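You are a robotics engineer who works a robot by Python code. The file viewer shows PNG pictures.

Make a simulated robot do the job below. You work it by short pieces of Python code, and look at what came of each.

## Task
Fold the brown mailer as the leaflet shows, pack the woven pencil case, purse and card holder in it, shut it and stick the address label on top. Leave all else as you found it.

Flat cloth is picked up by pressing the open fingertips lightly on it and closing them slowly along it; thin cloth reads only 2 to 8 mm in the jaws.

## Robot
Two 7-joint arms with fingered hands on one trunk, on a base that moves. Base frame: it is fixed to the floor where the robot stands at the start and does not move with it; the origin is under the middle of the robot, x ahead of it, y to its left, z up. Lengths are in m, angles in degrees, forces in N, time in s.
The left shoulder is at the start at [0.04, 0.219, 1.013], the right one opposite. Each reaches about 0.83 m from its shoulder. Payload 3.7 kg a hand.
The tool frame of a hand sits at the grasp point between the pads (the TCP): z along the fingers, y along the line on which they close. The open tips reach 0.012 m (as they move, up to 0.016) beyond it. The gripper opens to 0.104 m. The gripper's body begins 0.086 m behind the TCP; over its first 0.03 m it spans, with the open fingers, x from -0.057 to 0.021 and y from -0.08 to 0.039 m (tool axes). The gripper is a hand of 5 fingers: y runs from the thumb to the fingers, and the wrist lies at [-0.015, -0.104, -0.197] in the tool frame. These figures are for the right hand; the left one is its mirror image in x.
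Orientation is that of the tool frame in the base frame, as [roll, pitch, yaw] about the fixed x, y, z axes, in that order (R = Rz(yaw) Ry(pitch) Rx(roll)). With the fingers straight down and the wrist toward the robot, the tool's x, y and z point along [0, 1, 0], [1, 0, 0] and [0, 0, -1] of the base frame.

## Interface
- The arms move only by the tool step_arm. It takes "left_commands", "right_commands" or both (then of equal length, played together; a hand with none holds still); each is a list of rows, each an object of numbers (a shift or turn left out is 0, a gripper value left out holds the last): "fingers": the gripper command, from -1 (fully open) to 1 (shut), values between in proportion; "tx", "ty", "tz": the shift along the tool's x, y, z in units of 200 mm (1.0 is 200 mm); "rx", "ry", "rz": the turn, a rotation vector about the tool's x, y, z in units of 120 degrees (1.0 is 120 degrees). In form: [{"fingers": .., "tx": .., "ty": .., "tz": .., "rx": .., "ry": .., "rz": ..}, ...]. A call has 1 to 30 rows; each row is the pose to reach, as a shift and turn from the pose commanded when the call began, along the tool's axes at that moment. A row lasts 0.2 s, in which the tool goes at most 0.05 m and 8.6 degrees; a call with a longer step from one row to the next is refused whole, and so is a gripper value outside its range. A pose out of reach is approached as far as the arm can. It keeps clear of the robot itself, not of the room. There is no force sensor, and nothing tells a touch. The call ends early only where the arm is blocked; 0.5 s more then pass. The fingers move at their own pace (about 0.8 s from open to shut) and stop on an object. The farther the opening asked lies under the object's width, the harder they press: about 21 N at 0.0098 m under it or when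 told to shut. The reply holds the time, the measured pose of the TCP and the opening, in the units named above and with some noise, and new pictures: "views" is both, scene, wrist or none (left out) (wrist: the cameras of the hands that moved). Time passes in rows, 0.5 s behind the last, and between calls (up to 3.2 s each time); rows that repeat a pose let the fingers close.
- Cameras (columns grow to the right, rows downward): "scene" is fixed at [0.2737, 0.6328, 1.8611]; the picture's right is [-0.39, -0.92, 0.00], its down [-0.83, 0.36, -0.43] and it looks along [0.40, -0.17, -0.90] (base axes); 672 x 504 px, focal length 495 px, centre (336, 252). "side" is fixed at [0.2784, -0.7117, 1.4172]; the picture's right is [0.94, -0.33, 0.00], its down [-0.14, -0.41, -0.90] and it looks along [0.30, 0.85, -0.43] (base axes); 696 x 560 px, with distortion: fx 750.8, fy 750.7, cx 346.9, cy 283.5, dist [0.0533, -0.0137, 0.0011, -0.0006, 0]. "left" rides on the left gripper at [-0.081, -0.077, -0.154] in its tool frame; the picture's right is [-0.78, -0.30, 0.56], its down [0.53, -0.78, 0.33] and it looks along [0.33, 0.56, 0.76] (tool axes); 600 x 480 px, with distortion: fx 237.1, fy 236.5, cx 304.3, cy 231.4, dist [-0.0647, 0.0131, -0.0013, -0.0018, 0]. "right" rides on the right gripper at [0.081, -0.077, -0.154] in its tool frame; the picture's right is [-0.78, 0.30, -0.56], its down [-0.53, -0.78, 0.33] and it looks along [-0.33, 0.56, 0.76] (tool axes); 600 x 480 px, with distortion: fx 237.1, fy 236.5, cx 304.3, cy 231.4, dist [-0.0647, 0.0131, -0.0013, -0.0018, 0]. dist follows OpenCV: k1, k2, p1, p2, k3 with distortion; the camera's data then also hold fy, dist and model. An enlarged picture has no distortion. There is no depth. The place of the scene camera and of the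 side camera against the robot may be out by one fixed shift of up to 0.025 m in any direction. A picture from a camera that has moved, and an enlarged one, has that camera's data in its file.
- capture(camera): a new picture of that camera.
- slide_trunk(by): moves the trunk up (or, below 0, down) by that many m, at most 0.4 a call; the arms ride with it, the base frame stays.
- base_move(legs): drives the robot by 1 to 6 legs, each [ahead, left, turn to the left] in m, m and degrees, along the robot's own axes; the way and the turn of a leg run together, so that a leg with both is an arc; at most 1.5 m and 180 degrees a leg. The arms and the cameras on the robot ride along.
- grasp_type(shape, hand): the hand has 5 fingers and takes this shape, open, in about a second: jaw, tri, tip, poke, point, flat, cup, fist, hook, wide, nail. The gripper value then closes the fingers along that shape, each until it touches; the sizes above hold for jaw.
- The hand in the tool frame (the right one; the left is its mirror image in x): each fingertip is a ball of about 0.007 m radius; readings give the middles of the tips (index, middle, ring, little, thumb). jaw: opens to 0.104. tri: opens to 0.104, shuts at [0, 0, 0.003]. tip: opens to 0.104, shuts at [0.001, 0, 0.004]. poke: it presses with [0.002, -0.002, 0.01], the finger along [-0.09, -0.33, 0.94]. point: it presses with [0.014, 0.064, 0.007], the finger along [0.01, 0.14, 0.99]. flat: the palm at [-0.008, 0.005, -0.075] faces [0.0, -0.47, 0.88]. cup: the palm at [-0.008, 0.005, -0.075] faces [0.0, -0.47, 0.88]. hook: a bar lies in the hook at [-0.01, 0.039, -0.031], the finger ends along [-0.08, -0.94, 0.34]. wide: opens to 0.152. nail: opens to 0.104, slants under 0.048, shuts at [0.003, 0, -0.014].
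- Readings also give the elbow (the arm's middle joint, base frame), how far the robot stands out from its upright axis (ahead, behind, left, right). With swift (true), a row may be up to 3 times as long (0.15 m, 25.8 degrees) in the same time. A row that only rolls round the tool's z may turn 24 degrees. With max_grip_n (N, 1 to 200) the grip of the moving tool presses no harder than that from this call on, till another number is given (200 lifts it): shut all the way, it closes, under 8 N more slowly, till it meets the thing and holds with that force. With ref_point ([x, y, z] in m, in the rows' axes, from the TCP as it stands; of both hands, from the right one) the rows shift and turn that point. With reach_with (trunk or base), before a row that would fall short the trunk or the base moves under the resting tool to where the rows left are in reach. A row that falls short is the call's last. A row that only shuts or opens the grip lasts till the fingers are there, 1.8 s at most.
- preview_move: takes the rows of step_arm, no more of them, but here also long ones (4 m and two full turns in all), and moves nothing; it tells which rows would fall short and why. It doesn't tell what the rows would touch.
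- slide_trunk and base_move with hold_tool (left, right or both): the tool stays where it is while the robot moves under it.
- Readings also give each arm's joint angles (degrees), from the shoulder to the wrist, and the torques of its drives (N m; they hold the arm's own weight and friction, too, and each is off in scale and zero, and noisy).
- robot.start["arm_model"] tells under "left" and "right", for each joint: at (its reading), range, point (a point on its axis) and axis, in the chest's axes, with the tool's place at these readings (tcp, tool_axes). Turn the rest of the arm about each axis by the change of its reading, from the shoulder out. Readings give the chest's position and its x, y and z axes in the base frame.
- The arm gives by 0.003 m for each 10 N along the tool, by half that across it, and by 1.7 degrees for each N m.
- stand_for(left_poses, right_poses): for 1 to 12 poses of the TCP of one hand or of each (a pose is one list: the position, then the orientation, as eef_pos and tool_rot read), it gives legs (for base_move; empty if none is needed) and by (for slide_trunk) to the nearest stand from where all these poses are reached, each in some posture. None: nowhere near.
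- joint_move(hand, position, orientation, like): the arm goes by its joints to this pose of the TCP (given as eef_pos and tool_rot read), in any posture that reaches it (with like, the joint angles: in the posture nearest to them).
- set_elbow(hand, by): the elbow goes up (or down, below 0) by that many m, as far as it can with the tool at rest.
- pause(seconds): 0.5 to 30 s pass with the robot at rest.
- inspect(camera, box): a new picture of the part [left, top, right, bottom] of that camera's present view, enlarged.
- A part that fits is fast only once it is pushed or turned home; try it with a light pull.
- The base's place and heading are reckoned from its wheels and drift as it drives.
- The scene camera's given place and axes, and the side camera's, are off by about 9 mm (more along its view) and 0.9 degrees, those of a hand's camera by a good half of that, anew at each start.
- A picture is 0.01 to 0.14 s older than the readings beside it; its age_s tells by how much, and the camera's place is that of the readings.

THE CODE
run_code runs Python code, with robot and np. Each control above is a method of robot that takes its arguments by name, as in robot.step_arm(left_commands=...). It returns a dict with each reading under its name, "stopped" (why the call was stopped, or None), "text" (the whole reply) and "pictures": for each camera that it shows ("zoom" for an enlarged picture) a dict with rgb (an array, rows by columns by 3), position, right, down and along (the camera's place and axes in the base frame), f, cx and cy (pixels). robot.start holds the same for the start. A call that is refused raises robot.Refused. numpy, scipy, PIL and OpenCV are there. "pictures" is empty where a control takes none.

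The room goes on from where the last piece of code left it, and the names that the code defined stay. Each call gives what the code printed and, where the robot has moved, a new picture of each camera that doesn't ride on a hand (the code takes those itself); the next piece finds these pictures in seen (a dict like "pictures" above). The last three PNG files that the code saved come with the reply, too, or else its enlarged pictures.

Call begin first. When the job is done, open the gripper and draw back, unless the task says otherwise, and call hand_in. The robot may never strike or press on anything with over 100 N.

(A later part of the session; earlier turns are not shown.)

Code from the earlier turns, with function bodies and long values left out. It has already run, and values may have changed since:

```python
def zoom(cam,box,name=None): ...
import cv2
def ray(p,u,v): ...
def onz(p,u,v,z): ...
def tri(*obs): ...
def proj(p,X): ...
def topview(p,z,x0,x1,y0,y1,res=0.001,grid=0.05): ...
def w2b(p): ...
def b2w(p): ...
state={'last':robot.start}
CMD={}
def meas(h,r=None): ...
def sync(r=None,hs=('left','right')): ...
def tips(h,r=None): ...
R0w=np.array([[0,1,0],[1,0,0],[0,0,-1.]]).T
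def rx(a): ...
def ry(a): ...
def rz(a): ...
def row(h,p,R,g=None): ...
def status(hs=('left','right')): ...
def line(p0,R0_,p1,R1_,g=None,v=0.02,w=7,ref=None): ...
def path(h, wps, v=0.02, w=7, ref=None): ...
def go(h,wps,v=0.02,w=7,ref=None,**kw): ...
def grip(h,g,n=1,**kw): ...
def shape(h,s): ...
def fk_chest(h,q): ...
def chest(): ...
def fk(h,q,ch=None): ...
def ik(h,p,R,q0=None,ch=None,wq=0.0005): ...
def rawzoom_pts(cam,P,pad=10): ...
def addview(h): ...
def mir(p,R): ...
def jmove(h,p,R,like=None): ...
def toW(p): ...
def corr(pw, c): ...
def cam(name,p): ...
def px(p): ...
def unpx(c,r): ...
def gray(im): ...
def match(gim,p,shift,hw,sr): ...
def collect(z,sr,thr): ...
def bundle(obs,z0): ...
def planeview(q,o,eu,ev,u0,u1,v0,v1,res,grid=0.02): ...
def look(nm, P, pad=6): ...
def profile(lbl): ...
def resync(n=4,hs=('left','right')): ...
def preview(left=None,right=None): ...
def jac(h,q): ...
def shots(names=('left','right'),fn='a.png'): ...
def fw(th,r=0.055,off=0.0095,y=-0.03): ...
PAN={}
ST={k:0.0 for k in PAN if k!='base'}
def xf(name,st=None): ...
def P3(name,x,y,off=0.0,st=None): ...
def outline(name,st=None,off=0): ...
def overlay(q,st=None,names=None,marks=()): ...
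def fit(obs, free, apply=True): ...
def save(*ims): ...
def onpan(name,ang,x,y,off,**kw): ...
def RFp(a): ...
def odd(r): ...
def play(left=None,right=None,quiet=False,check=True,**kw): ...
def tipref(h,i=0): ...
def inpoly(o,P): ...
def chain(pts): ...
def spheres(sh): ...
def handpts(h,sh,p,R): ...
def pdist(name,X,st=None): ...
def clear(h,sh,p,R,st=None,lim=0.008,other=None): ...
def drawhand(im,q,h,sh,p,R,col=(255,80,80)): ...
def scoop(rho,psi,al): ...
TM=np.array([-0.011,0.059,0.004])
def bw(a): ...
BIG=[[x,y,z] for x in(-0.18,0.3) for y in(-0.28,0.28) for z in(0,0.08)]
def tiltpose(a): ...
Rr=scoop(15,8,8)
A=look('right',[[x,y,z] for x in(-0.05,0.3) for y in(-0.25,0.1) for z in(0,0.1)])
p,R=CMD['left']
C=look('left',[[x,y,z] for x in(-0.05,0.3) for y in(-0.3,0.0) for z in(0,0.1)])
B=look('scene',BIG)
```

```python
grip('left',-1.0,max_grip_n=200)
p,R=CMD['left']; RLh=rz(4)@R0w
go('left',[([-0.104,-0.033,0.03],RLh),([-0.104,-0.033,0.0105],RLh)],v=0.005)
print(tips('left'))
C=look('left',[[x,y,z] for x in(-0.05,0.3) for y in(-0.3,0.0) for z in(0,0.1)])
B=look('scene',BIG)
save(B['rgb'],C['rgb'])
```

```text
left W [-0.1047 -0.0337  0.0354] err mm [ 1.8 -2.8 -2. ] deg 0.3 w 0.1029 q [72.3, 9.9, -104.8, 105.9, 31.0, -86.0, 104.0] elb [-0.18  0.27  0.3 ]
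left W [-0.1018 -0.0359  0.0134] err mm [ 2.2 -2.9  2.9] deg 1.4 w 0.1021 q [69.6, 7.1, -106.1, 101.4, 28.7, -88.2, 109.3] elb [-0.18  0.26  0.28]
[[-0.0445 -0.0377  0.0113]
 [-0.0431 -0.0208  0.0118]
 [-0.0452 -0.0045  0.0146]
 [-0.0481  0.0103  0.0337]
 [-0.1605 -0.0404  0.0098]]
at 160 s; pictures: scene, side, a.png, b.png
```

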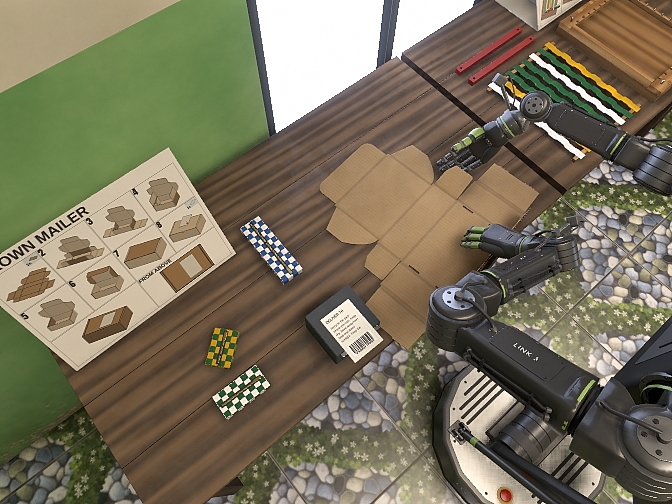

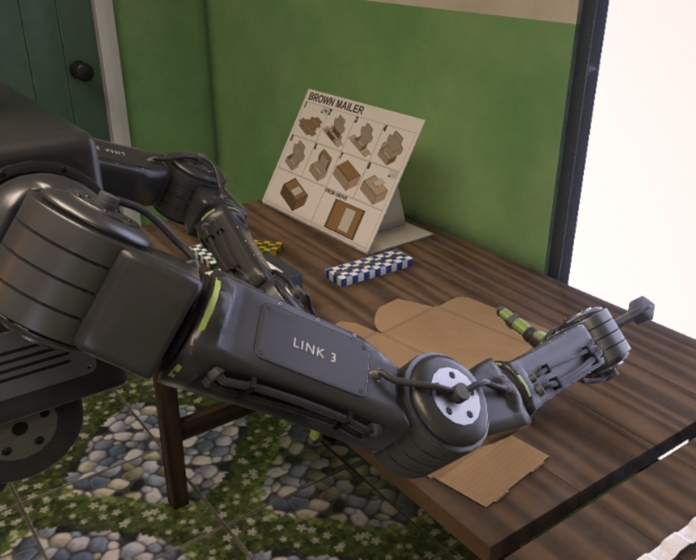

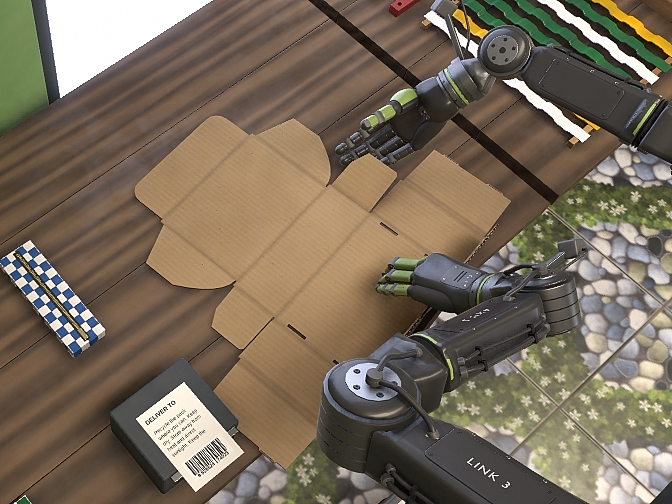

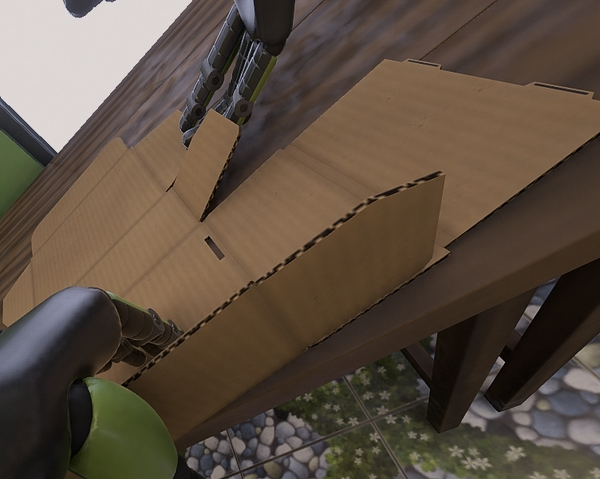

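```python
ST.update(B=3)
fit([(B,'base',0.039,-0.1095,389,229),(B,'base',0.039,0.1095,297,332),(B,'IR',0.068,-0.27,434,150),(B,'IR',-0.068,-0.27,511,200),(B,'IL',-0.068,0.27,286,468),(C,'base',0.039,-0.1095,214,248),(C,'IR',0.068,-0.27,385,59)],['x','y','yaw'])
fit([(B,'DR',0.264,-0.17,294,118),(B,'lid',0.294,-0.104,249,134),(B,'lid',0.294,0.104,159,221),(B,'DL',0.264,0.17,146,262),(C,'lid',0.294,-0.104,128,150),(C,'DR',0.264,-0.17,177,109),(C,'eBR',0.13,-0.182,211,108),(B,'eBR',0.13,-0.182,371,154),(C,'eBR',0.081,-0.182,238,124)],['B','lid','eBR'])
D=look('scene',[[x,y,z] for x in(-0.15,0.1) for y in(0.2,0.42) for z in(0,0.06)])
save(overlay(B),overlay(C),D['rgb'])
print(outline('IL'))
```

```text
{'x': -0.0372, 'y': 0.0168, 'yaw': 8.741} res [-0.3 -0.5 -0.6 -0.1 -0.1 -0.7 -0.4  0.4 -0.4  1.8  0.5 -0.   0.3 -0.3]
{'B': 1.3672, 'lid': -1.5701, 'eBR': 29.0149} res [-1.7  0.2  1.4 -0.4  1.2  0.  -1.   1.2  2.2 -2.8 -0.3  0.9 -0.8 -0.5
 -1.7 -1.   0.4  1.5]
[[-0.1374  0.2017  0.0015]
 [-0.1454  0.2733  0.0015]
 [-0.1306  0.2756  0.0015]
 [-0.1291  0.2789  0.0015]
 [-0.1044  0.2827  0.0015]
 [-0.1019  0.28    0.0015]
 [-0.0545  0.2873  0.0015]
 [-0.053   0.2906  0.0015]
 [-0.0282  0.2944  0.0015]
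 [-0.0258  0.2917  0.0015]
 [-0.011   0.294   0.0015]
 [ 0.0029  0.2233  0.0015]]
at 160 s; pictures: a.png, b.png, c.png
```

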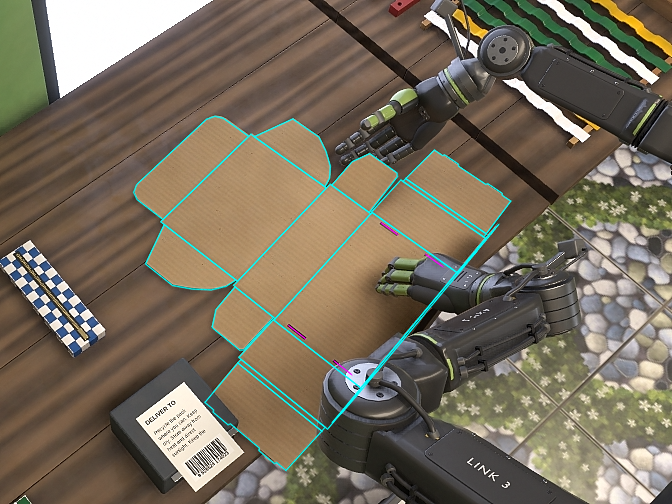

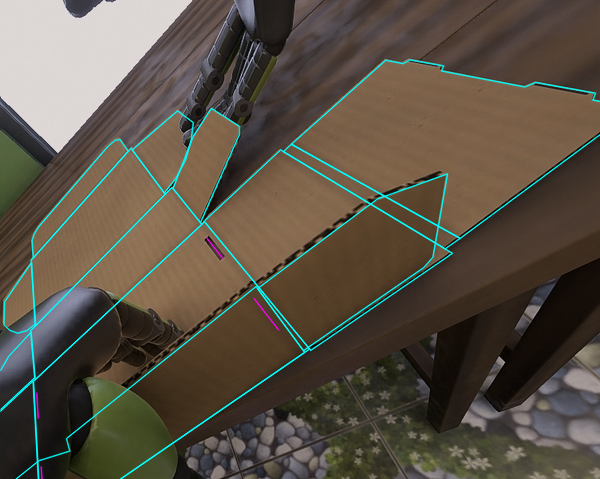

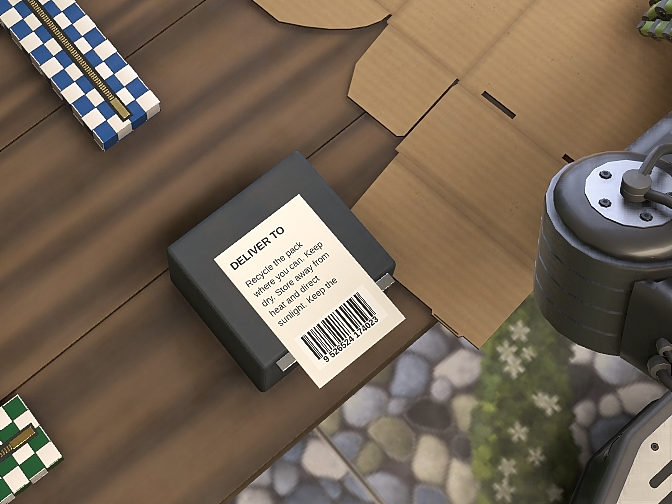

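```python
go('right',[([0.137,-0.2,0.021],Rr),([0.11,-0.25,0.06],Rr)],ref=TM,v=0.012)
def drag(h,x,y,yaw,v=0.006,dz=0.0):
    p,R=CMD[h]; n=int(max(np.hypot(x-ST['x'],y-ST['y'])/v,abs(yaw-ST['yaw'])/1.5))+1
    c0=np.array([ST['x'],ST['y'],0]); rows=[]
    for k in range(1,n+1):
        t=k/n; Rz=rz((yaw-ST['yaw'])*t); c=c0+t*(np.array([x,y,0])-c0)
        rows.append((c+Rz@(p-c0)+[0,0,dz],Rz@R,None))
    play(**{h:rows}); ST.update(x=x,y=y,yaw=yaw)
go('left',[([-0.104,-0.033,0.0125],RLh)],v=0.005)
drag('left',-0.037,-0.005,0)
ST.update(B=0,lid=0,eBR=0)
C=look('left',[[x,y,z] for x in(-0.05,0.3) for y in(-0.3,0.0) for z in(0,0.1)])
B=look('scene',BIG)
save(overlay(B),overlay(C))
```

```text
right W [ 0.1062 -0.2479  0.1206] err mm [ 0.3 -0.6  0.6] deg 0.1 w 0.1038 q [54.4, 38.0, -40.2, 45.6, 100.9, -74.9, 80.2] elb [-0.26 -0.39  0.27]
left W [-0.1022 -0.036   0.0139] err mm [ 1.8 -3.   1.4] deg 1.6 w 0.103 q [69.6, 7.0, -106.1, 101.3, 28.7, -88.4, 109.4] elb [-0.18  0.25  0.28]
left W [-0.1067 -0.0466  0.0129] err mm [ 3.9 -2.6  0.4] deg 1.4 w 0.103 q [70.5, 7.8, -107.1, 102.6, 27.9, -83.2, 103.8] elb [-0.18  0.26  0.29]
at 166 s; pictures: scene, side, a.png, b.png
```

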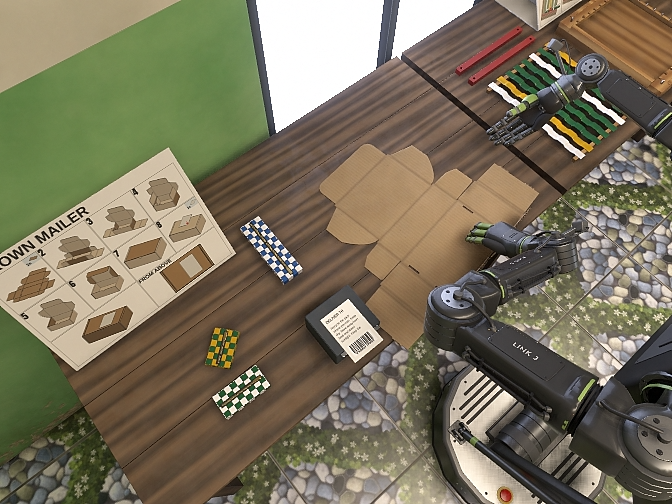

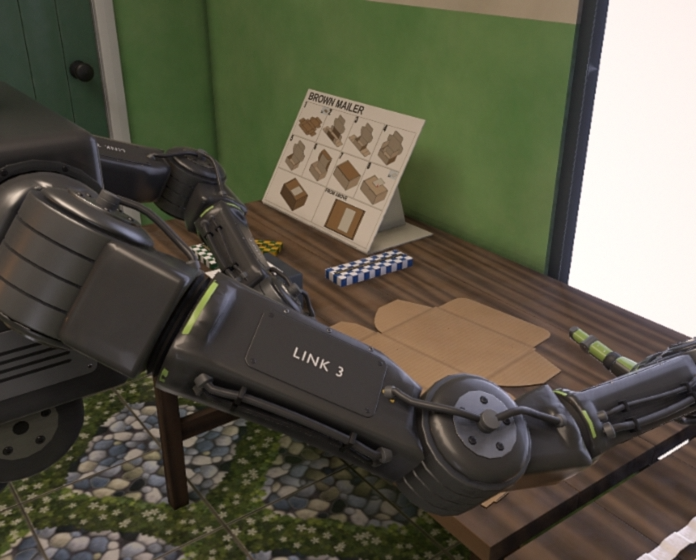

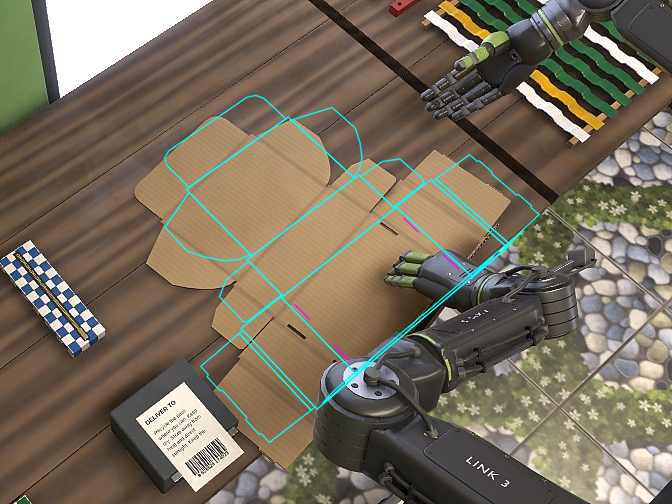

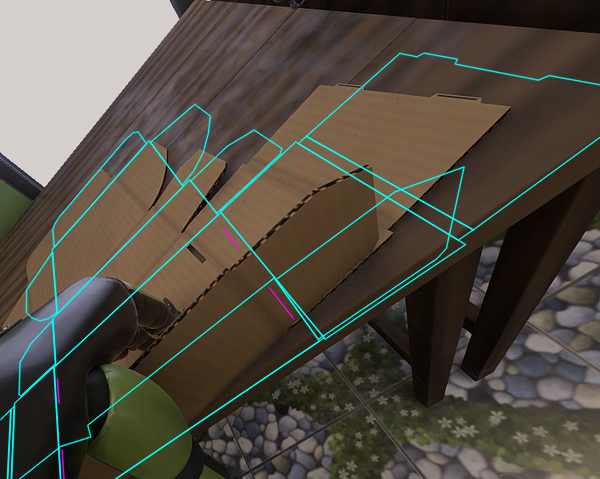

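```python
ST.update(x=-0.0372,y=0.0168,yaw=8.74)
c=P3('F',-0.074-0.036,-0.05); print(c)
p,R=CMD['left']
Rp=rz(8.7)@R0w
go('left',[(p+[0,0,0.02],R),(c+[0,0.002,0],Rp)],v=0.01)
grip('left',1.0,max_grip_n=20)
go('left',[(c+[-0.047,-0.008,0.001],rz(-1)@R0w)],v=0.005,w=1.5)
C=look('left',[[x,y,z] for x in(-0.05,0.3) for y in(-0.3,0.0) for z in(0,0.1)])
B=look('scene',BIG)
ST.update(x=-0.078,y=0,yaw=2)
save(overlay(B),overlay(C))
```

```text
[-0.1052 -0.0442  0.0374]
left W [-0.1055 -0.0428  0.0345] err mm [-0.3 -0.6 -2.9] deg 0.5 w 0.103 q [70.5, 5.0, -102.4, 101.4, 32.8, -93.9, 111.2] elb [-0.18  0.24  0.29]
left W [-0.1038 -0.045   0.0362] err mm [ 1.5 -2.8 -1.2] deg 0.3 w 0.0269 q [70.5, 4.9, -102.6, 101.5, 32.7, -93.7, 111.0] elb [-0.18  0.24  0.29]
left W [-0.1508 -0.0541  0.036 ] err mm [ 1.4 -1.9 -2.4] deg 0.5 w 0.0279 q [70.6, 4.7, -105.7, 109.6, 30.3, -94.0, 110.4] elb [-0.18  0.24  0.29]
at 174 s; pictures: scene, side, a.png, b.png
```

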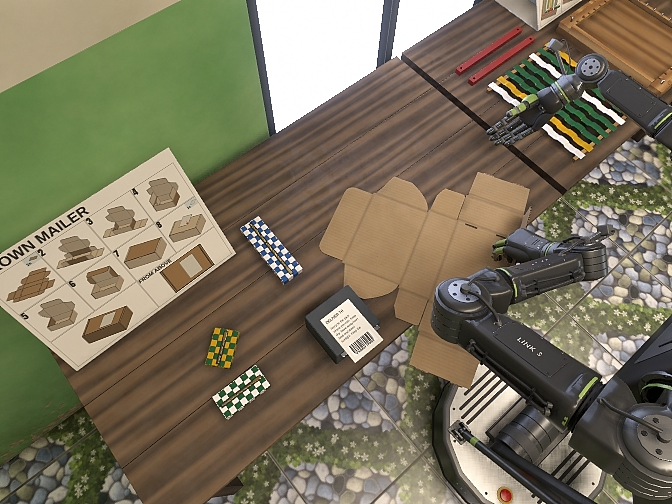

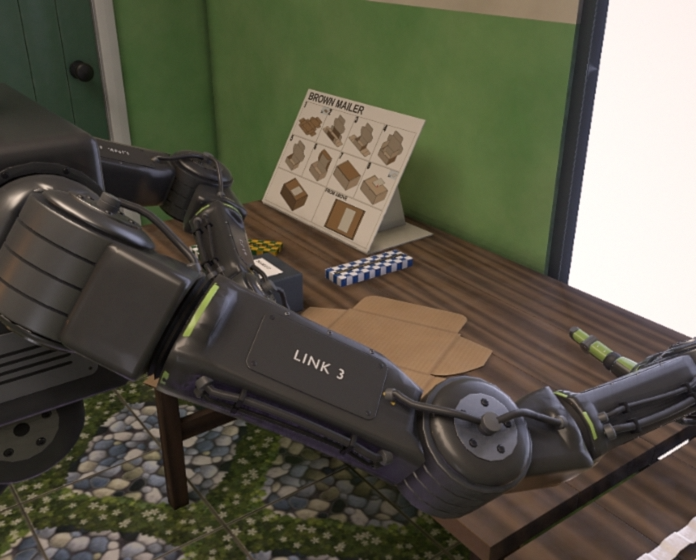

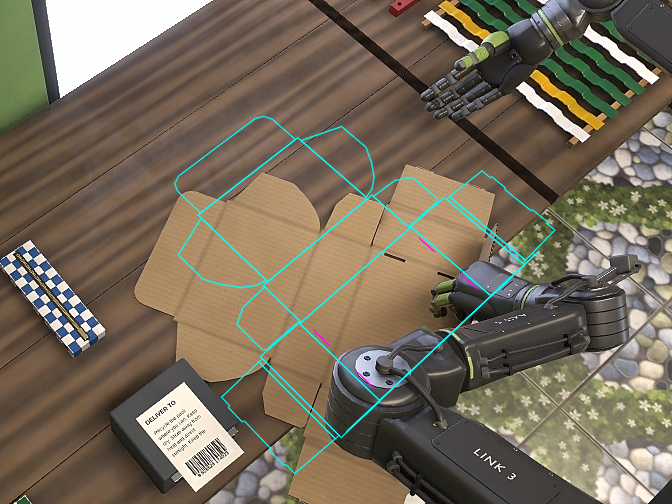

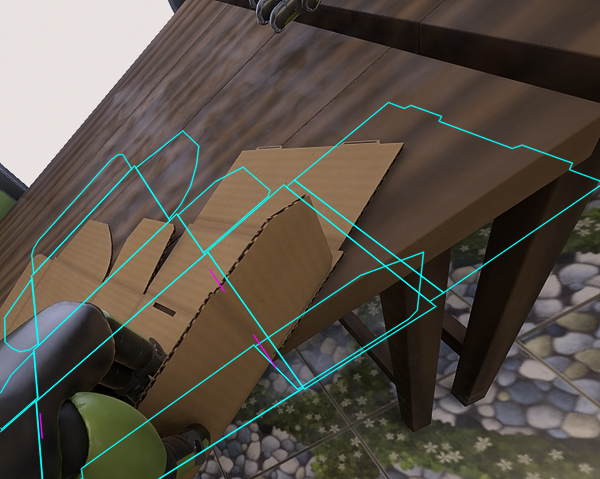

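```python
print(state['last']['left_fingertips'])
ST.update(yaw=33,x=-0.1,y=0.02)
fit([(B,'base',0.039,-0.1095,395,258),(B,'IR',0.068,-0.27,408,166),(B,'IR',-0.068,-0.27,495,194),(B,'lid',0.294,0.104,173,318),(B,'lid',0.294,-0.104,228,200),(C,'base',0.039,-0.1095,164,309)],['x','y','yaw'])
B2=look('scene',[[x,y,z] for x in(-0.35,0.3) for y in(-0.25,0.4) for z in(0,0.08)])
D=look('right',[[x,y,z] for x in(-0.3,0.1) for y in(-0.15,0.3) for z in(0,0.1)])
save(overlay(B2),overlay(D),topview(B2,0,-0.35,0.35,-0.3,0.45,0.001))
```

```text
[[-0.0058, 0.0388, 0.0088], [0.0087, 0.0041, 0.0042], [0.0275, 0.0243, 0.0001], [0.0425, 0.0253, -0.0121], [-0.0025, -0.0039, 0.0008]]
{'x': -0.1065, 'y': 0.0219, 'yaw': 27.1737} res [ 0.3 -0.  -0.8 -1.1  0.6  1.6  0.1  0.4 -0.1 -0.  -0.2 -0.6]
at 174 s; pictures: a.png, b.png, c.png
```

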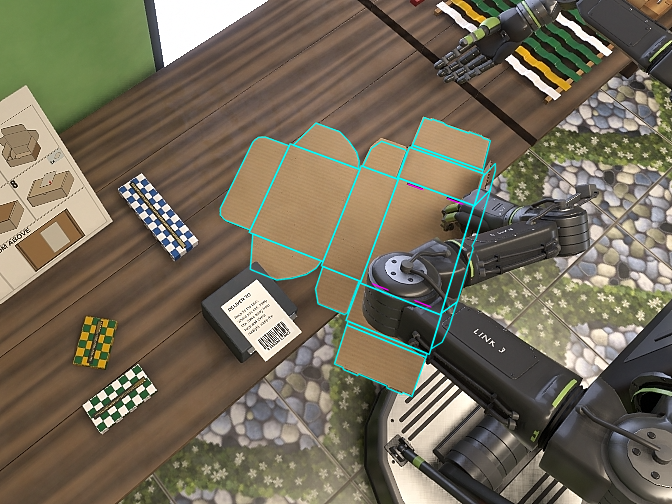

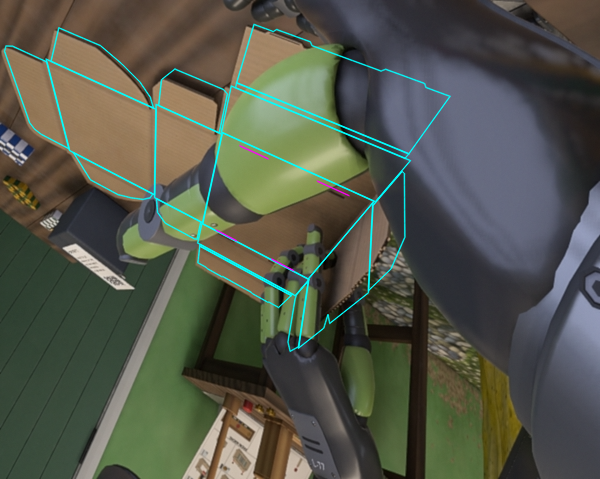

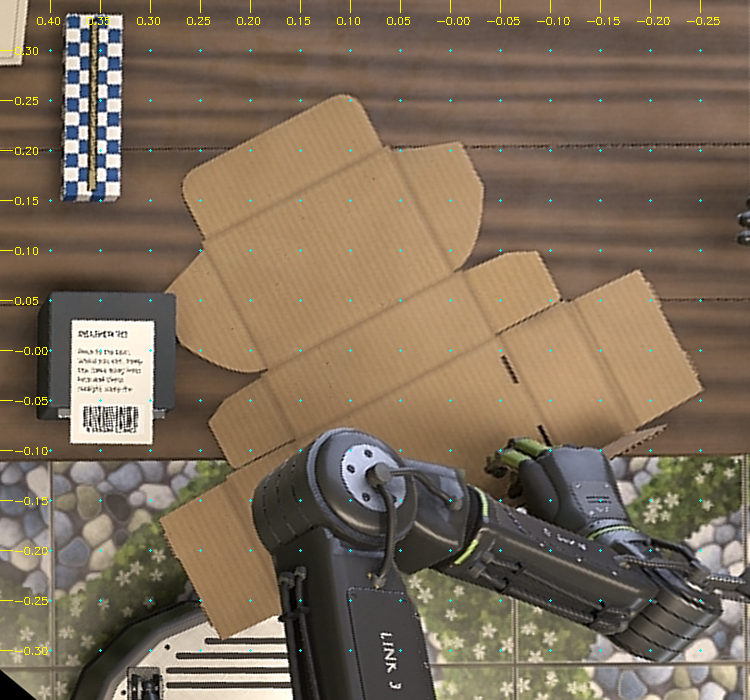

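```python
grip('left',-0.1,max_grip_n=10)
print(state['last']['left_fingertips'])
c=P3('F',-0.074-0.036,-0.05); print(c, CMD['left'][0])
Rp=rz(27)@R0w
go('left',[(c+[0,0.002,0],Rp)],v=0.005,w=5)
C=look('left',[[x,y,z] for x in(-0.2,0.1) for y in(-0.3,0.0) for z in(0,0.1)])
for g in(0.3,0.6):
    grip('left',g,quiet=True); print(state['last']['left_grip_width'],np.array(state['last']['left_fingertips'])[:,1])
C2=look('left',[[x,y,z] for x in(-0.2,0.1) for y in(-0.3,0.0) for z in(0,0.1)])
save(overlay(C),overlay(C2))
```

```text
left W [-0.1505 -0.0539  0.0361] err mm [ 1.7 -1.7 -2.3] deg 0.6 w 0.0582 q [70.5, 4.7, -105.6, 109.5, 30.3, -94.0, 110.5] elb [-0.18  0.24  0.29]
[[-0.0052, 0.0369, 0.0044], [0.0107, 0.0364, 0.0042], [0.0278, 0.036, 0.0006], [0.0419, 0.038, -0.0121], [0.0002, -0.0373, 0.0029]]
[-0.1518 -0.0575  0.0374] [-0.1522 -0.0522  0.0384]
left W [-0.151  -0.0577  0.036 ] err mm [ 0.8 -2.2 -1.4] deg 0.2 w 0.0582 q [62.0, -3.0, -97.3, 98.6, 32.0, -112.3, 125.2] elb [-0.2   0.2   0.25]
0.0365 [ 0.0223  0.0261  0.0252  0.0283 -0.0245]
0.021 [ 0.0169  0.0175  0.018   0.0199 -0.0176]
at 181 s; pictures: scene, side, a.png, b.png
```

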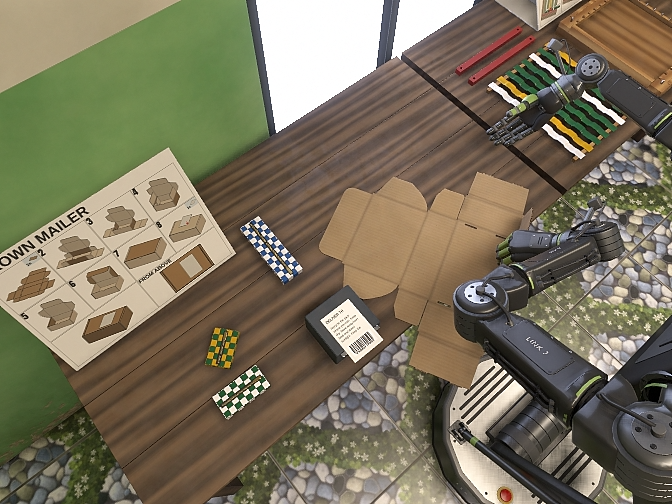

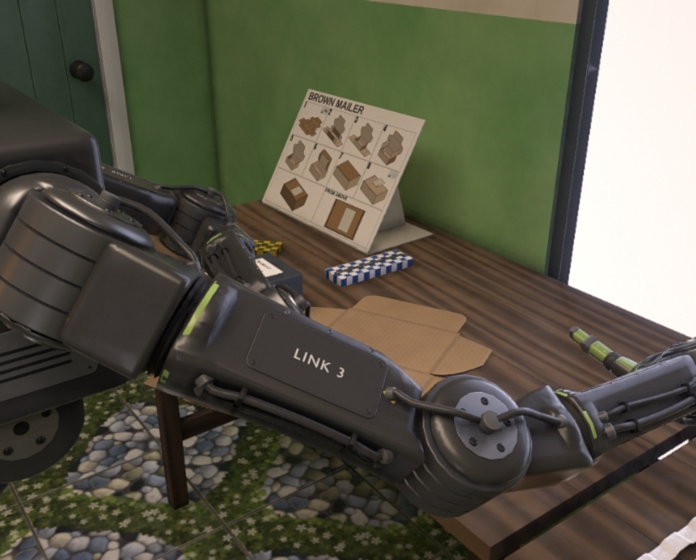

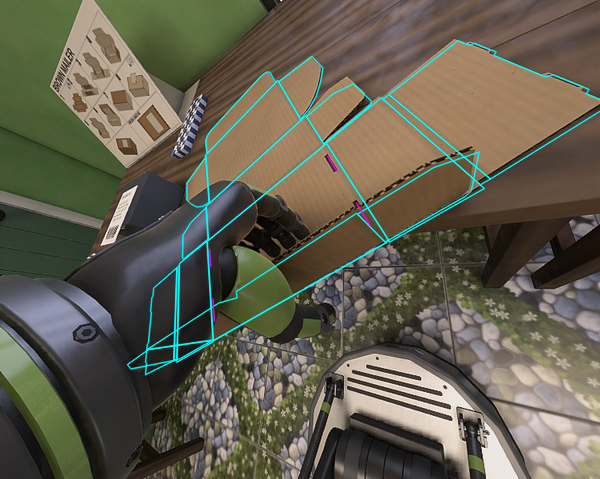

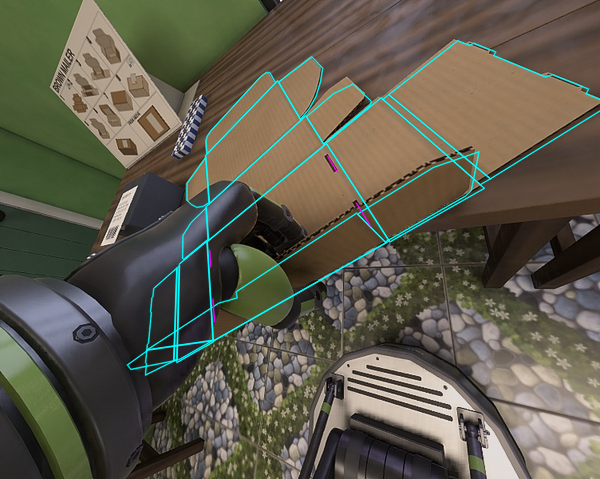

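```python
for g in(0.8,1.0):
    grip('left',g,quiet=True,max_grip_n=20); print(state['last']['left_grip_width'],np.array(state['last']['left_fingertips'])[:,1])
p,R=CMD['left']
if state['last']['left_grip_width']<0.006:
    go('left',[(p+[0.0,-0.006,0.001],rz(-8)@R),(p+[0.0,-0.01,0.001],rz(-30)@R)],v=0.004,w=2)
    print(np.array(state['last']['left_fingertips'])[:,1])
C=look('left',[[x,y,z] for x in(-0.05,0.3) for y in(-0.3,0.0) for z in(0,0.1)])
B=look('scene',BIG)
save(B['rgb'],C['rgb'])
```

```text
0.0099 [ 0.0118  0.0119  0.0133  0.0155 -0.012 ]
0.0003 [ 0.0047  0.0059  0.0041  0.0026 -0.0081]
left W [-0.1498 -0.0662  0.0375] err mm [ 2.  -0.7 -0.9] deg 0.4 w 0.0 q [65.4, 4.3, -101.0, 107.6, 26.4, -95.1, 103.3] elb [-0.19  0.24  0.26]
[ 0.0074  0.004  -0.0001  0.0026 -0.0069]
at 187 s; pictures: scene, side, a.png, b.png
```

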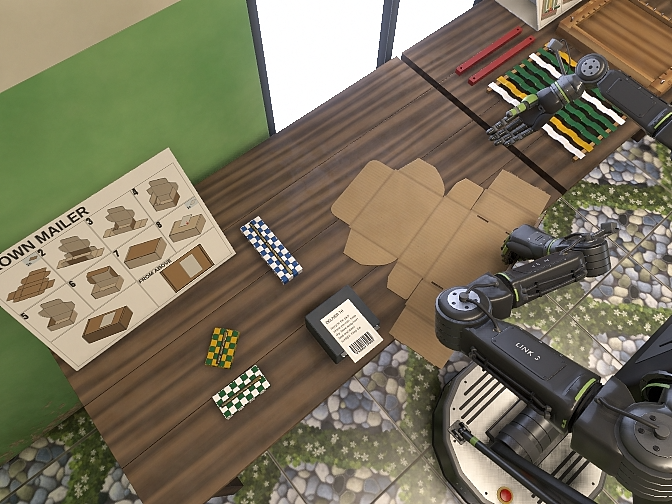

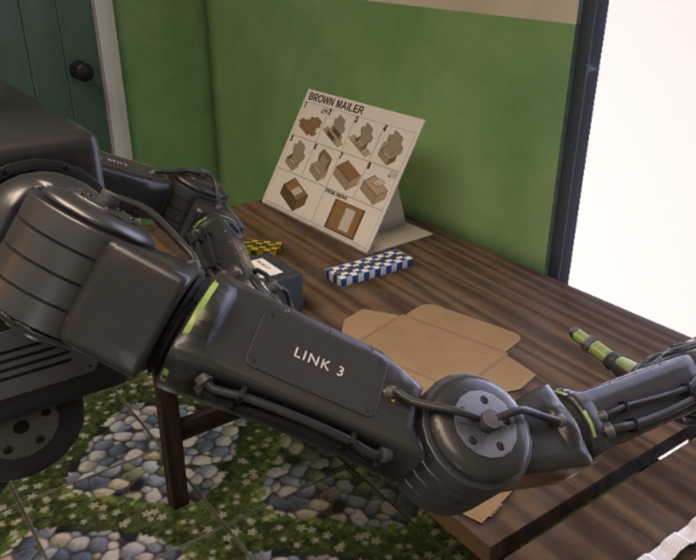

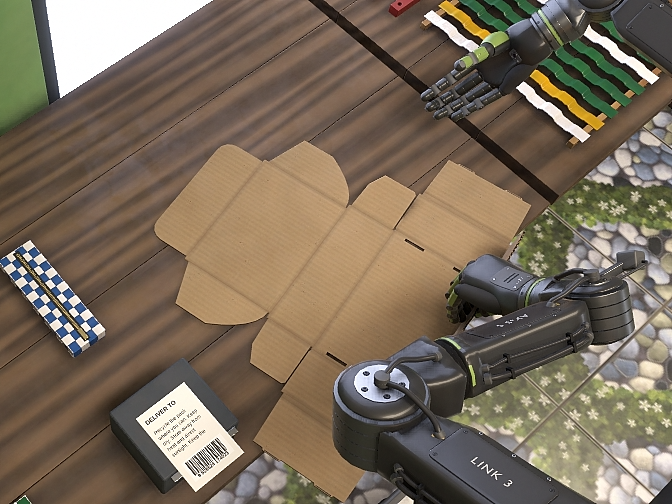

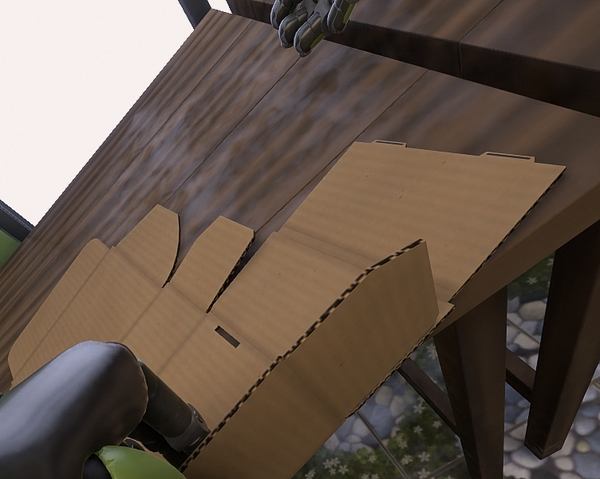

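```python
from scipy.optimize import minimize
def cardmask(q):
    im=cv2.GaussianBlur(q['rgb'].astype(np.float32),(0,0),0.7); r,g,b=im[...,0],im[...,1],im[...,2]
    card=(r>118)&(r-b>45)&(r-g>22)&(r-g<55)&(g-b>24)
    wood=(~card)&(r-b>8)&(r>g+5)&(r>55)
    return card.astype(np.float32)-wood.astype(np.float32)
def silh(q,st,shape_):
    m=np.zeros(shape_,np.uint8)
    for n in PAN:
        cv2.fillPoly(m,[(proj(q,outline(n,st))*16).astype(np.int32)],255,cv2.LINE_AA,4)
    return m.astype(np.float32)/255
def autofit(qs,free=('x','y','yaw'),step=None):
    Ms=[cardmask(q) for q in qs]
    def mk(x): s=dict(ST); s.update({k:(v/1000 if k in('x','y') else v) for k,v in zip(free,x)}); return s
    x=np.array([ST[k]*(1000 if k in('x','y') else 1) for k in free])
    def f(x):
        s=mk(x); return -sum(float((silh(q,s,M.shape)*M).sum()) for q,M in zip(qs,Ms))
    for sc in(8,2):
        x=minimize(f,x,method='Nelder-Mead',options=dict(initial_simplex=np.vstack([x,x+np.eye(len(x))*sc]),xatol=0.1,fatol=1,maxfev=400)).x
    ST.update(mk(x)); print({k:round(float(ST[k]),4) for k in free})
ST.update(x=-0.09,y=0,yaw=14); autofit([B])
p,R=CMD['left']; d=-ST['yaw']
go('left',[(p+[0,0.005,0],rz(d)@R)],v=0.004,w=2)
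go('left',[(p+[0,0.005,0],rz(d+10)@R)],v=0.004,w=3)
B=look('scene',BIG); ST.update(yaw=0,x=-0.078); autofit([B])
save(overlay(B))
```

```text
{'x': -0.089, 'y': 0.0003, 'yaw': 14.4625}
left W [-0.1493 -0.062   0.0374] err mm [ 2.5 -1.5 -1. ] deg 0.7 w 0.0 q [67.8, 9.4, -103.0, 111.2, 25.9, -84.4, 93.0] elb [-0.19  0.27  0.28]
left W [-0.1494 -0.0622  0.0371] err mm [ 2.3 -1.7 -1.3] deg 0.4 w 0.0 q [66.3, 6.5, -101.9, 109.4, 26.0, -91.6, 100.0] elb [-0.19  0.25  0.27]
{'x': -0.074, 'y': -0.0149, 'yaw': 0.318}
at 190 s; pictures: scene, side, a.png
```

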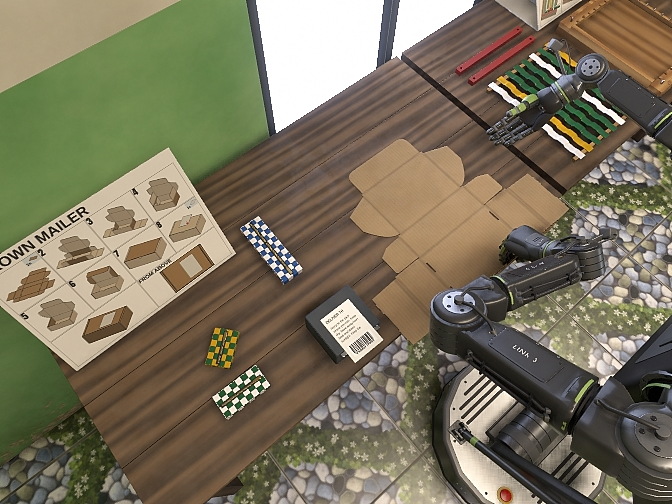

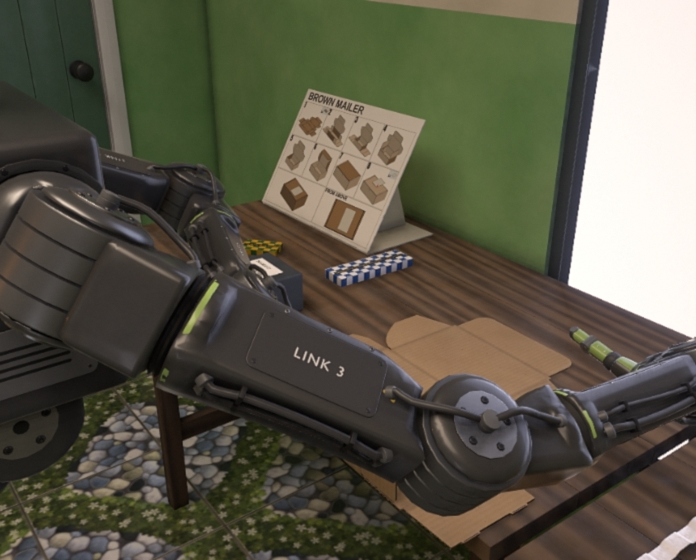

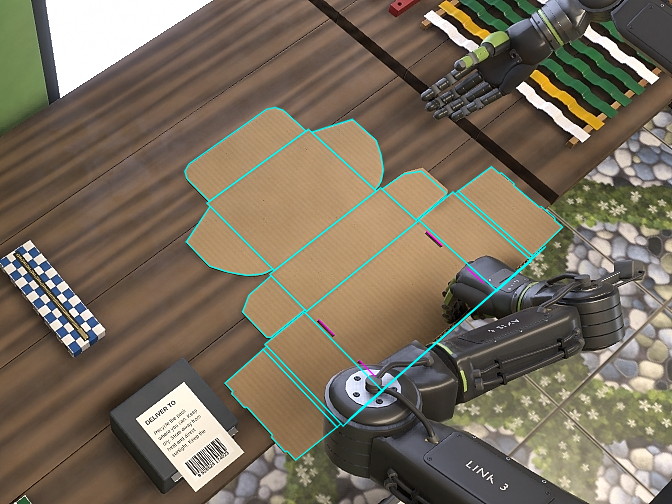

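```python
pL0,RL0=CMD['left']; pL0=pL0-[0,0,0.001]
grip('right',0.0)
print(state['last']['right_fingertips'])
go('left',[tiltpose(a) for a in(3,6,9,12,15,18,20)],v=0.005)
TM0=np.array([-0.011,0.033,0.004]); Rr=scoop(15,3,5)
print(clear('right','jaw0',np.array([0.105,-0.22,0.034])-Rr@TM0,Rr,lim=0.012))
go('right',[([0.105,-0.22,0.034],Rr)],ref=TM0,v=0.015)
A=look('right',[[x,y,z] for x in(-0.05,0.3) for y in(-0.25,0.1) for z in(0,0.1)])
C=look('left',[[x,y,z] for x in(-0.05,0.3) for y in(-0.3,0.0) for z in(0,0.1)])
B=look('scene',BIG)
save(A['rgb'],B['rgb'],C['rgb'])
```

```text
right W [ 0.1059 -0.2487  0.1197] err mm [ 0.1 -1.4 -0.3] deg 0.1 w 0.0517 q [53.9, 38.4, -40.1, 46.7, 100.9, -74.7, 80.6] elb [-0.26 -0.39  0.26]
[[0.0057, 0.0324, 0.0039], [-0.0112, 0.0332, 0.0035], [-0.027, 0.034, -0.0004], [-0.042, 0.0359, -0.0132], [0.0006, -0.0341, 0.003]]
left W [-0.1603 -0.0609  0.0176] err mm [ 1.6 -0.4 -2.3] deg 0.2 w 0.0 q [62.6, 3.7, -110.7, 110.4, 9.8, -97.8, 107.4] elb [-0.2   0.24  0.25]
{'table:m': 5, 'table:r': 5}
right W [ 0.1079 -0.2237  0.0684] err mm [ 1.  -2.  -0.6] deg 0.1 w 0.0518 q [58.9, 26.7, -40.2, 21.8, 100.7, -78.1, 62.0] elb [-0.22 -0.34  0.27]
at 195 s; pictures: scene, side, a.png, b.png, c.png
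```

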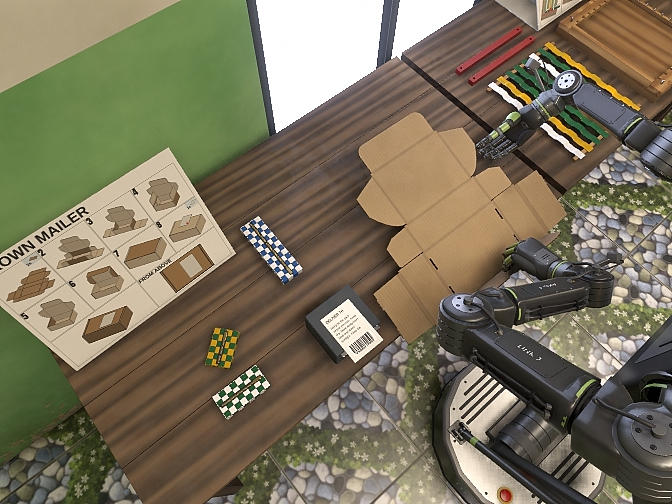

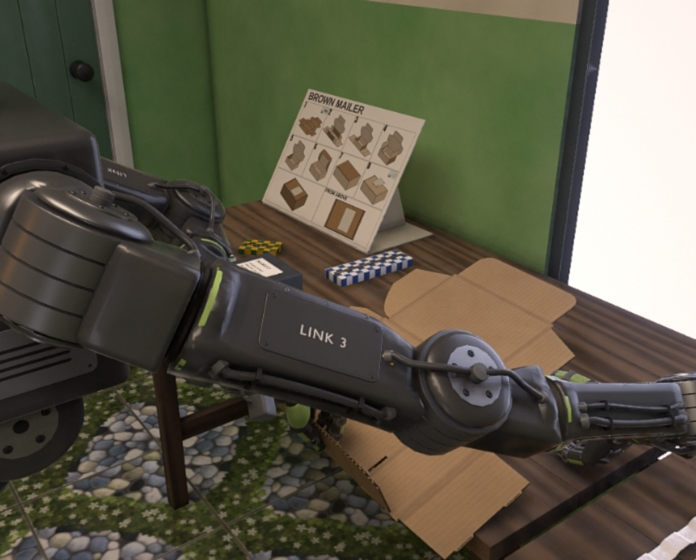

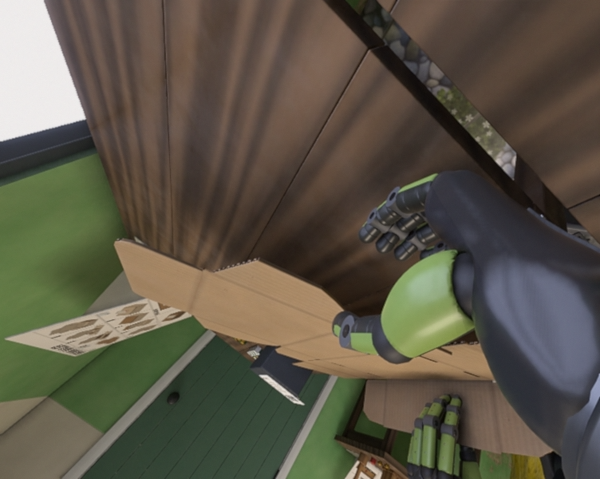

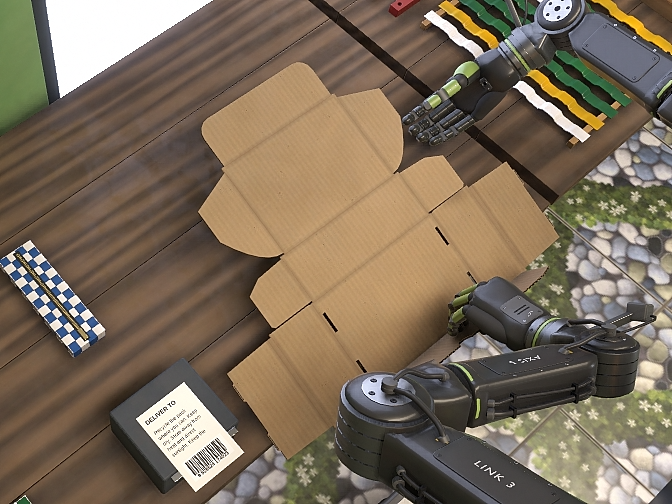

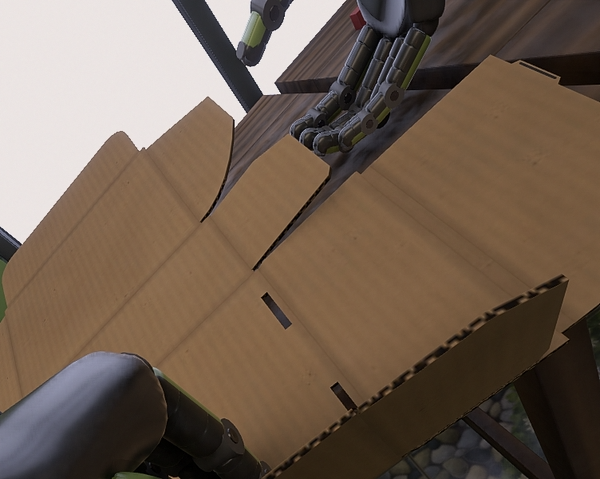

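```python
print(tri((A,252,258),(B,378,88),(C,208,96)))
a=tri((A,203,271),(B,332,92),(C,143,148)); print(a)
b=tri((B,397,172),(C,201,221)); print(b)
u=(a[0]-b[0]); u/=np.linalg.norm(u); c=b[0]+u*0.036; print(c,np.degrees(np.arcsin(u[2])))
Rr=scoop(22,3,5)
tc=c+[0,0.008,0]; print(tc)
print(clear('right','jaw0',tc,Rr,lim=0.012))
```

```text
(array([ 0.1705, -0.1875,  0.0944]), [0.0027, 0.0019, 0.0015])
(array([ 0.1994, -0.1224,  0.1043]), [0.0019, 0.0015, 0.0019])
(array([ 0.0599, -0.1229,  0.0625]), [0.0014, 0.0014])
[ 0.0944 -0.1227  0.0728] 16.683045182868497
[ 0.0944 -0.1147  0.0728]
{'B:r': 12, 'DR:m': 6, 'DR:r': 7, 'eBR:l': 10, 'eBR:r': 9, 'table:m': 9, 'table:r': 7}
at 195 s; pictures: none, as the robot has not moved
```

```python
go('right',[([0.096,-0.22,0.076],Rr),([0.096,-0.113,0.076],Rr)],v=0.01)
for g in(0.4,0.7,0.85,1.0):
    grip('right',g,quiet=True,max_grip_n=12); print(state['last']['right_grip_width'],np.array(state['last']['right_fingertips'])[:,1])
A=look('right',[[x,y,z] for x in(-0.05,0.3) for y in(-0.25,0.1) for z in(0,0.1)])
C=look('left',[[x,y,z] for x in(-0.05,0.3) for y in(-0.3,0.0) for z in(0,0.1)])
save(A['rgb'],C['rgb'])
```

```text
right W [ 0.0958 -0.1131  0.0771] err mm [-0.2 -0.1  1.1] deg 0.3 w 0.0518 q [46.5, 29.5, -42.6, 56.4, 97.4, -60.6, 80.1] elb [-0.26 -0.34  0.22]
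0.0296 [ 0.0216  0.0218  0.0232  0.0246 -0.0231]
0.0155 [ 0.0113  0.015   0.0162  0.0183 -0.0121]
0.0107 [ 0.0072  0.0088  0.0072  0.009  -0.007 ]
0.0084 [ 0.0075  0.0073  0.007   0.0083 -0.0058]
at 202 s; pictures: scene, side, a.png, b.png
```

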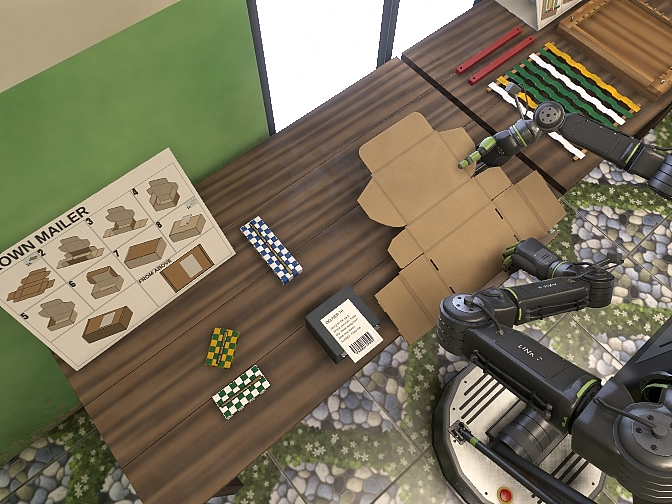

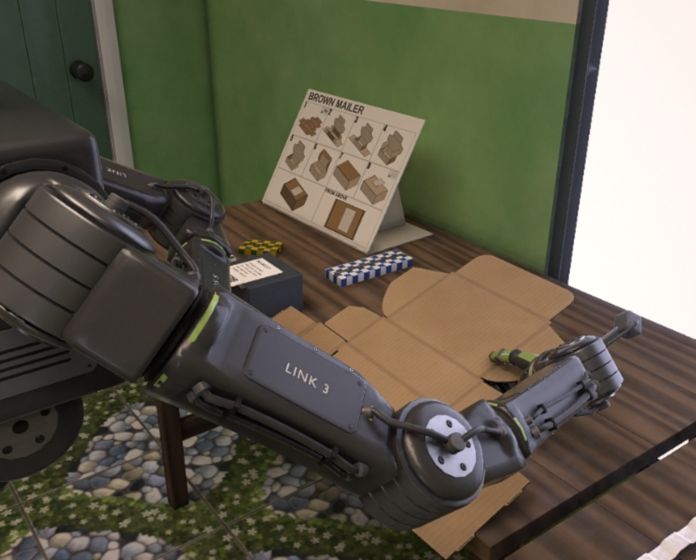

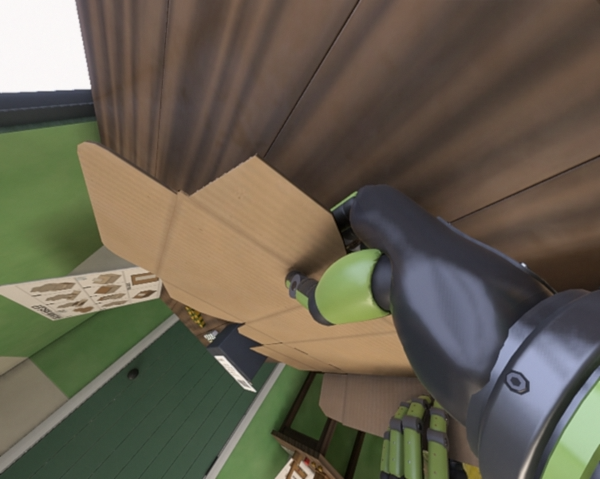

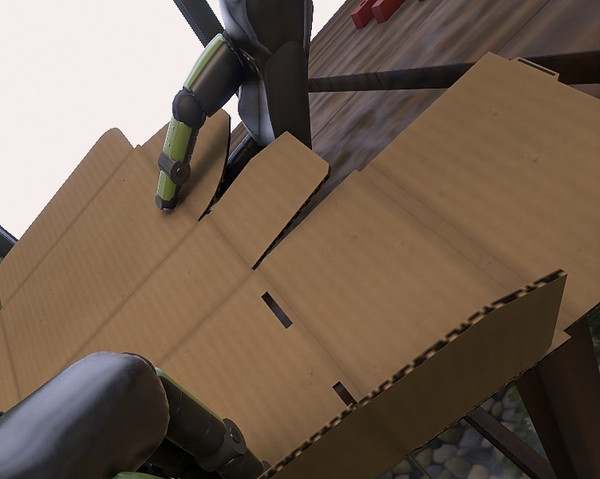

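```python
a=[tiltpose(k) for k in(15,10,5,0)]
play(left=path('left',a,v=0.006),right=path('right',[([0.098,-0.113,0.076],scoop(26,3,5))],v=0.006,w=1))
p,R=CMD['left']
play(left=path('left',[(p+[0.045,0,0],R)],v=0.0076),right=path('right',[([0.142,-0.113,0.076],scoop(32,3,5))],v=0.0076))
grip('left',-1.0,max_grip_n=200)
RLh=rz(-3)@R0w
play(left=path('left',[([-0.102,-0.058,0.035],RLh),([-0.102,-0.058,0.0105],RLh)],v=0.005),right=path('right',[([0.131,-0.113,0.074],scoop(38,3,3))],v=0.002))
print(tips('left'))
B=look('scene',BIG); C=look('left',[[x,y,z] for x in(-0.05,0.3) for y in(-0.3,0.0) for z in(0,0.1)])
ST.update(x=-0.029,y=-0.015,yaw=0,B=40,lid=0); autofit([B],('x','y','yaw','B','lid'))
save(overlay(B),overlay(C))
```

```text
left W [-0.151  -0.0621  0.0347] err mm [ 0.8 -1.6 -2.7] deg 0.2 w 0.0 q [65.9, 6.4, -101.7, 109.4, 25.9, -91.8, 100.2] elb [-0.19  0.25  0.27]
right W [ 0.0974 -0.1133  0.076 ] err mm [-0.6 -0.3 -0. ] deg 0.3 w 0.0048 q [45.4, 29.6, -41.6, 57.4, 97.1, -58.3, 77.3] elb [-0.26 -0.35  0.21]
left W [-0.1049 -0.0614  0.0359] err mm [ 1.9 -0.8 -1.5] deg 0.2 w 0.0 q [68.3, 7.5, -99.9, 102.9, 28.6, -85.5, 95.1] elb [-0.18  0.26  0.28]
right W [ 0.1423 -0.1135  0.0765] err mm [ 0.3 -0.5  0.5] deg 0.4 w 0.0032 q [51.6, 22.0, -38.9, 40.2, 98.5, -58.4, 63.0] elb [-0.23 -0.31  0.22]
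left W [-0.1046 -0.0616  0.0359] err mm [ 2.2 -1.1 -1.5] deg 0.3 w 0.0959 q [68.2, 7.4, -99.9, 102.9, 28.4, -85.6, 95.2] elb [-0.18  0.26  0.28]
left W [-0.0978 -0.0603  0.0155] err mm [ 4.2 -2.3  5. ] deg 2.1 w 0.0959 q [65.5, 6.1, -101.3, 99.0, 24.4, -86.1, 99.5] elb [-0.19  0.25  0.26]
right W [ 0.1315 -0.1123  0.075 ] err mm [0.5 0.7 1. ] deg 0.2 w 0.004 q [47.3, 22.5, -35.3, 43.2, 101.0, -55.9, 54.7] elb [-0.25 -0.31  0.21]
[[-0.0396 -0.0691  0.0149]
 [-0.0381 -0.0518  0.0134]
 [-0.0367 -0.036   0.0179]
 [-0.0405 -0.0197  0.0358]
 [-0.1565 -0.0581  0.0118]]
{'x': -0.0316, 'y': -0.0133, 'yaw': -0.4649, 'B': 38.112, 'lid': -1.8375}
at 215 s; pictures: scene, side, a.png, b.png
```

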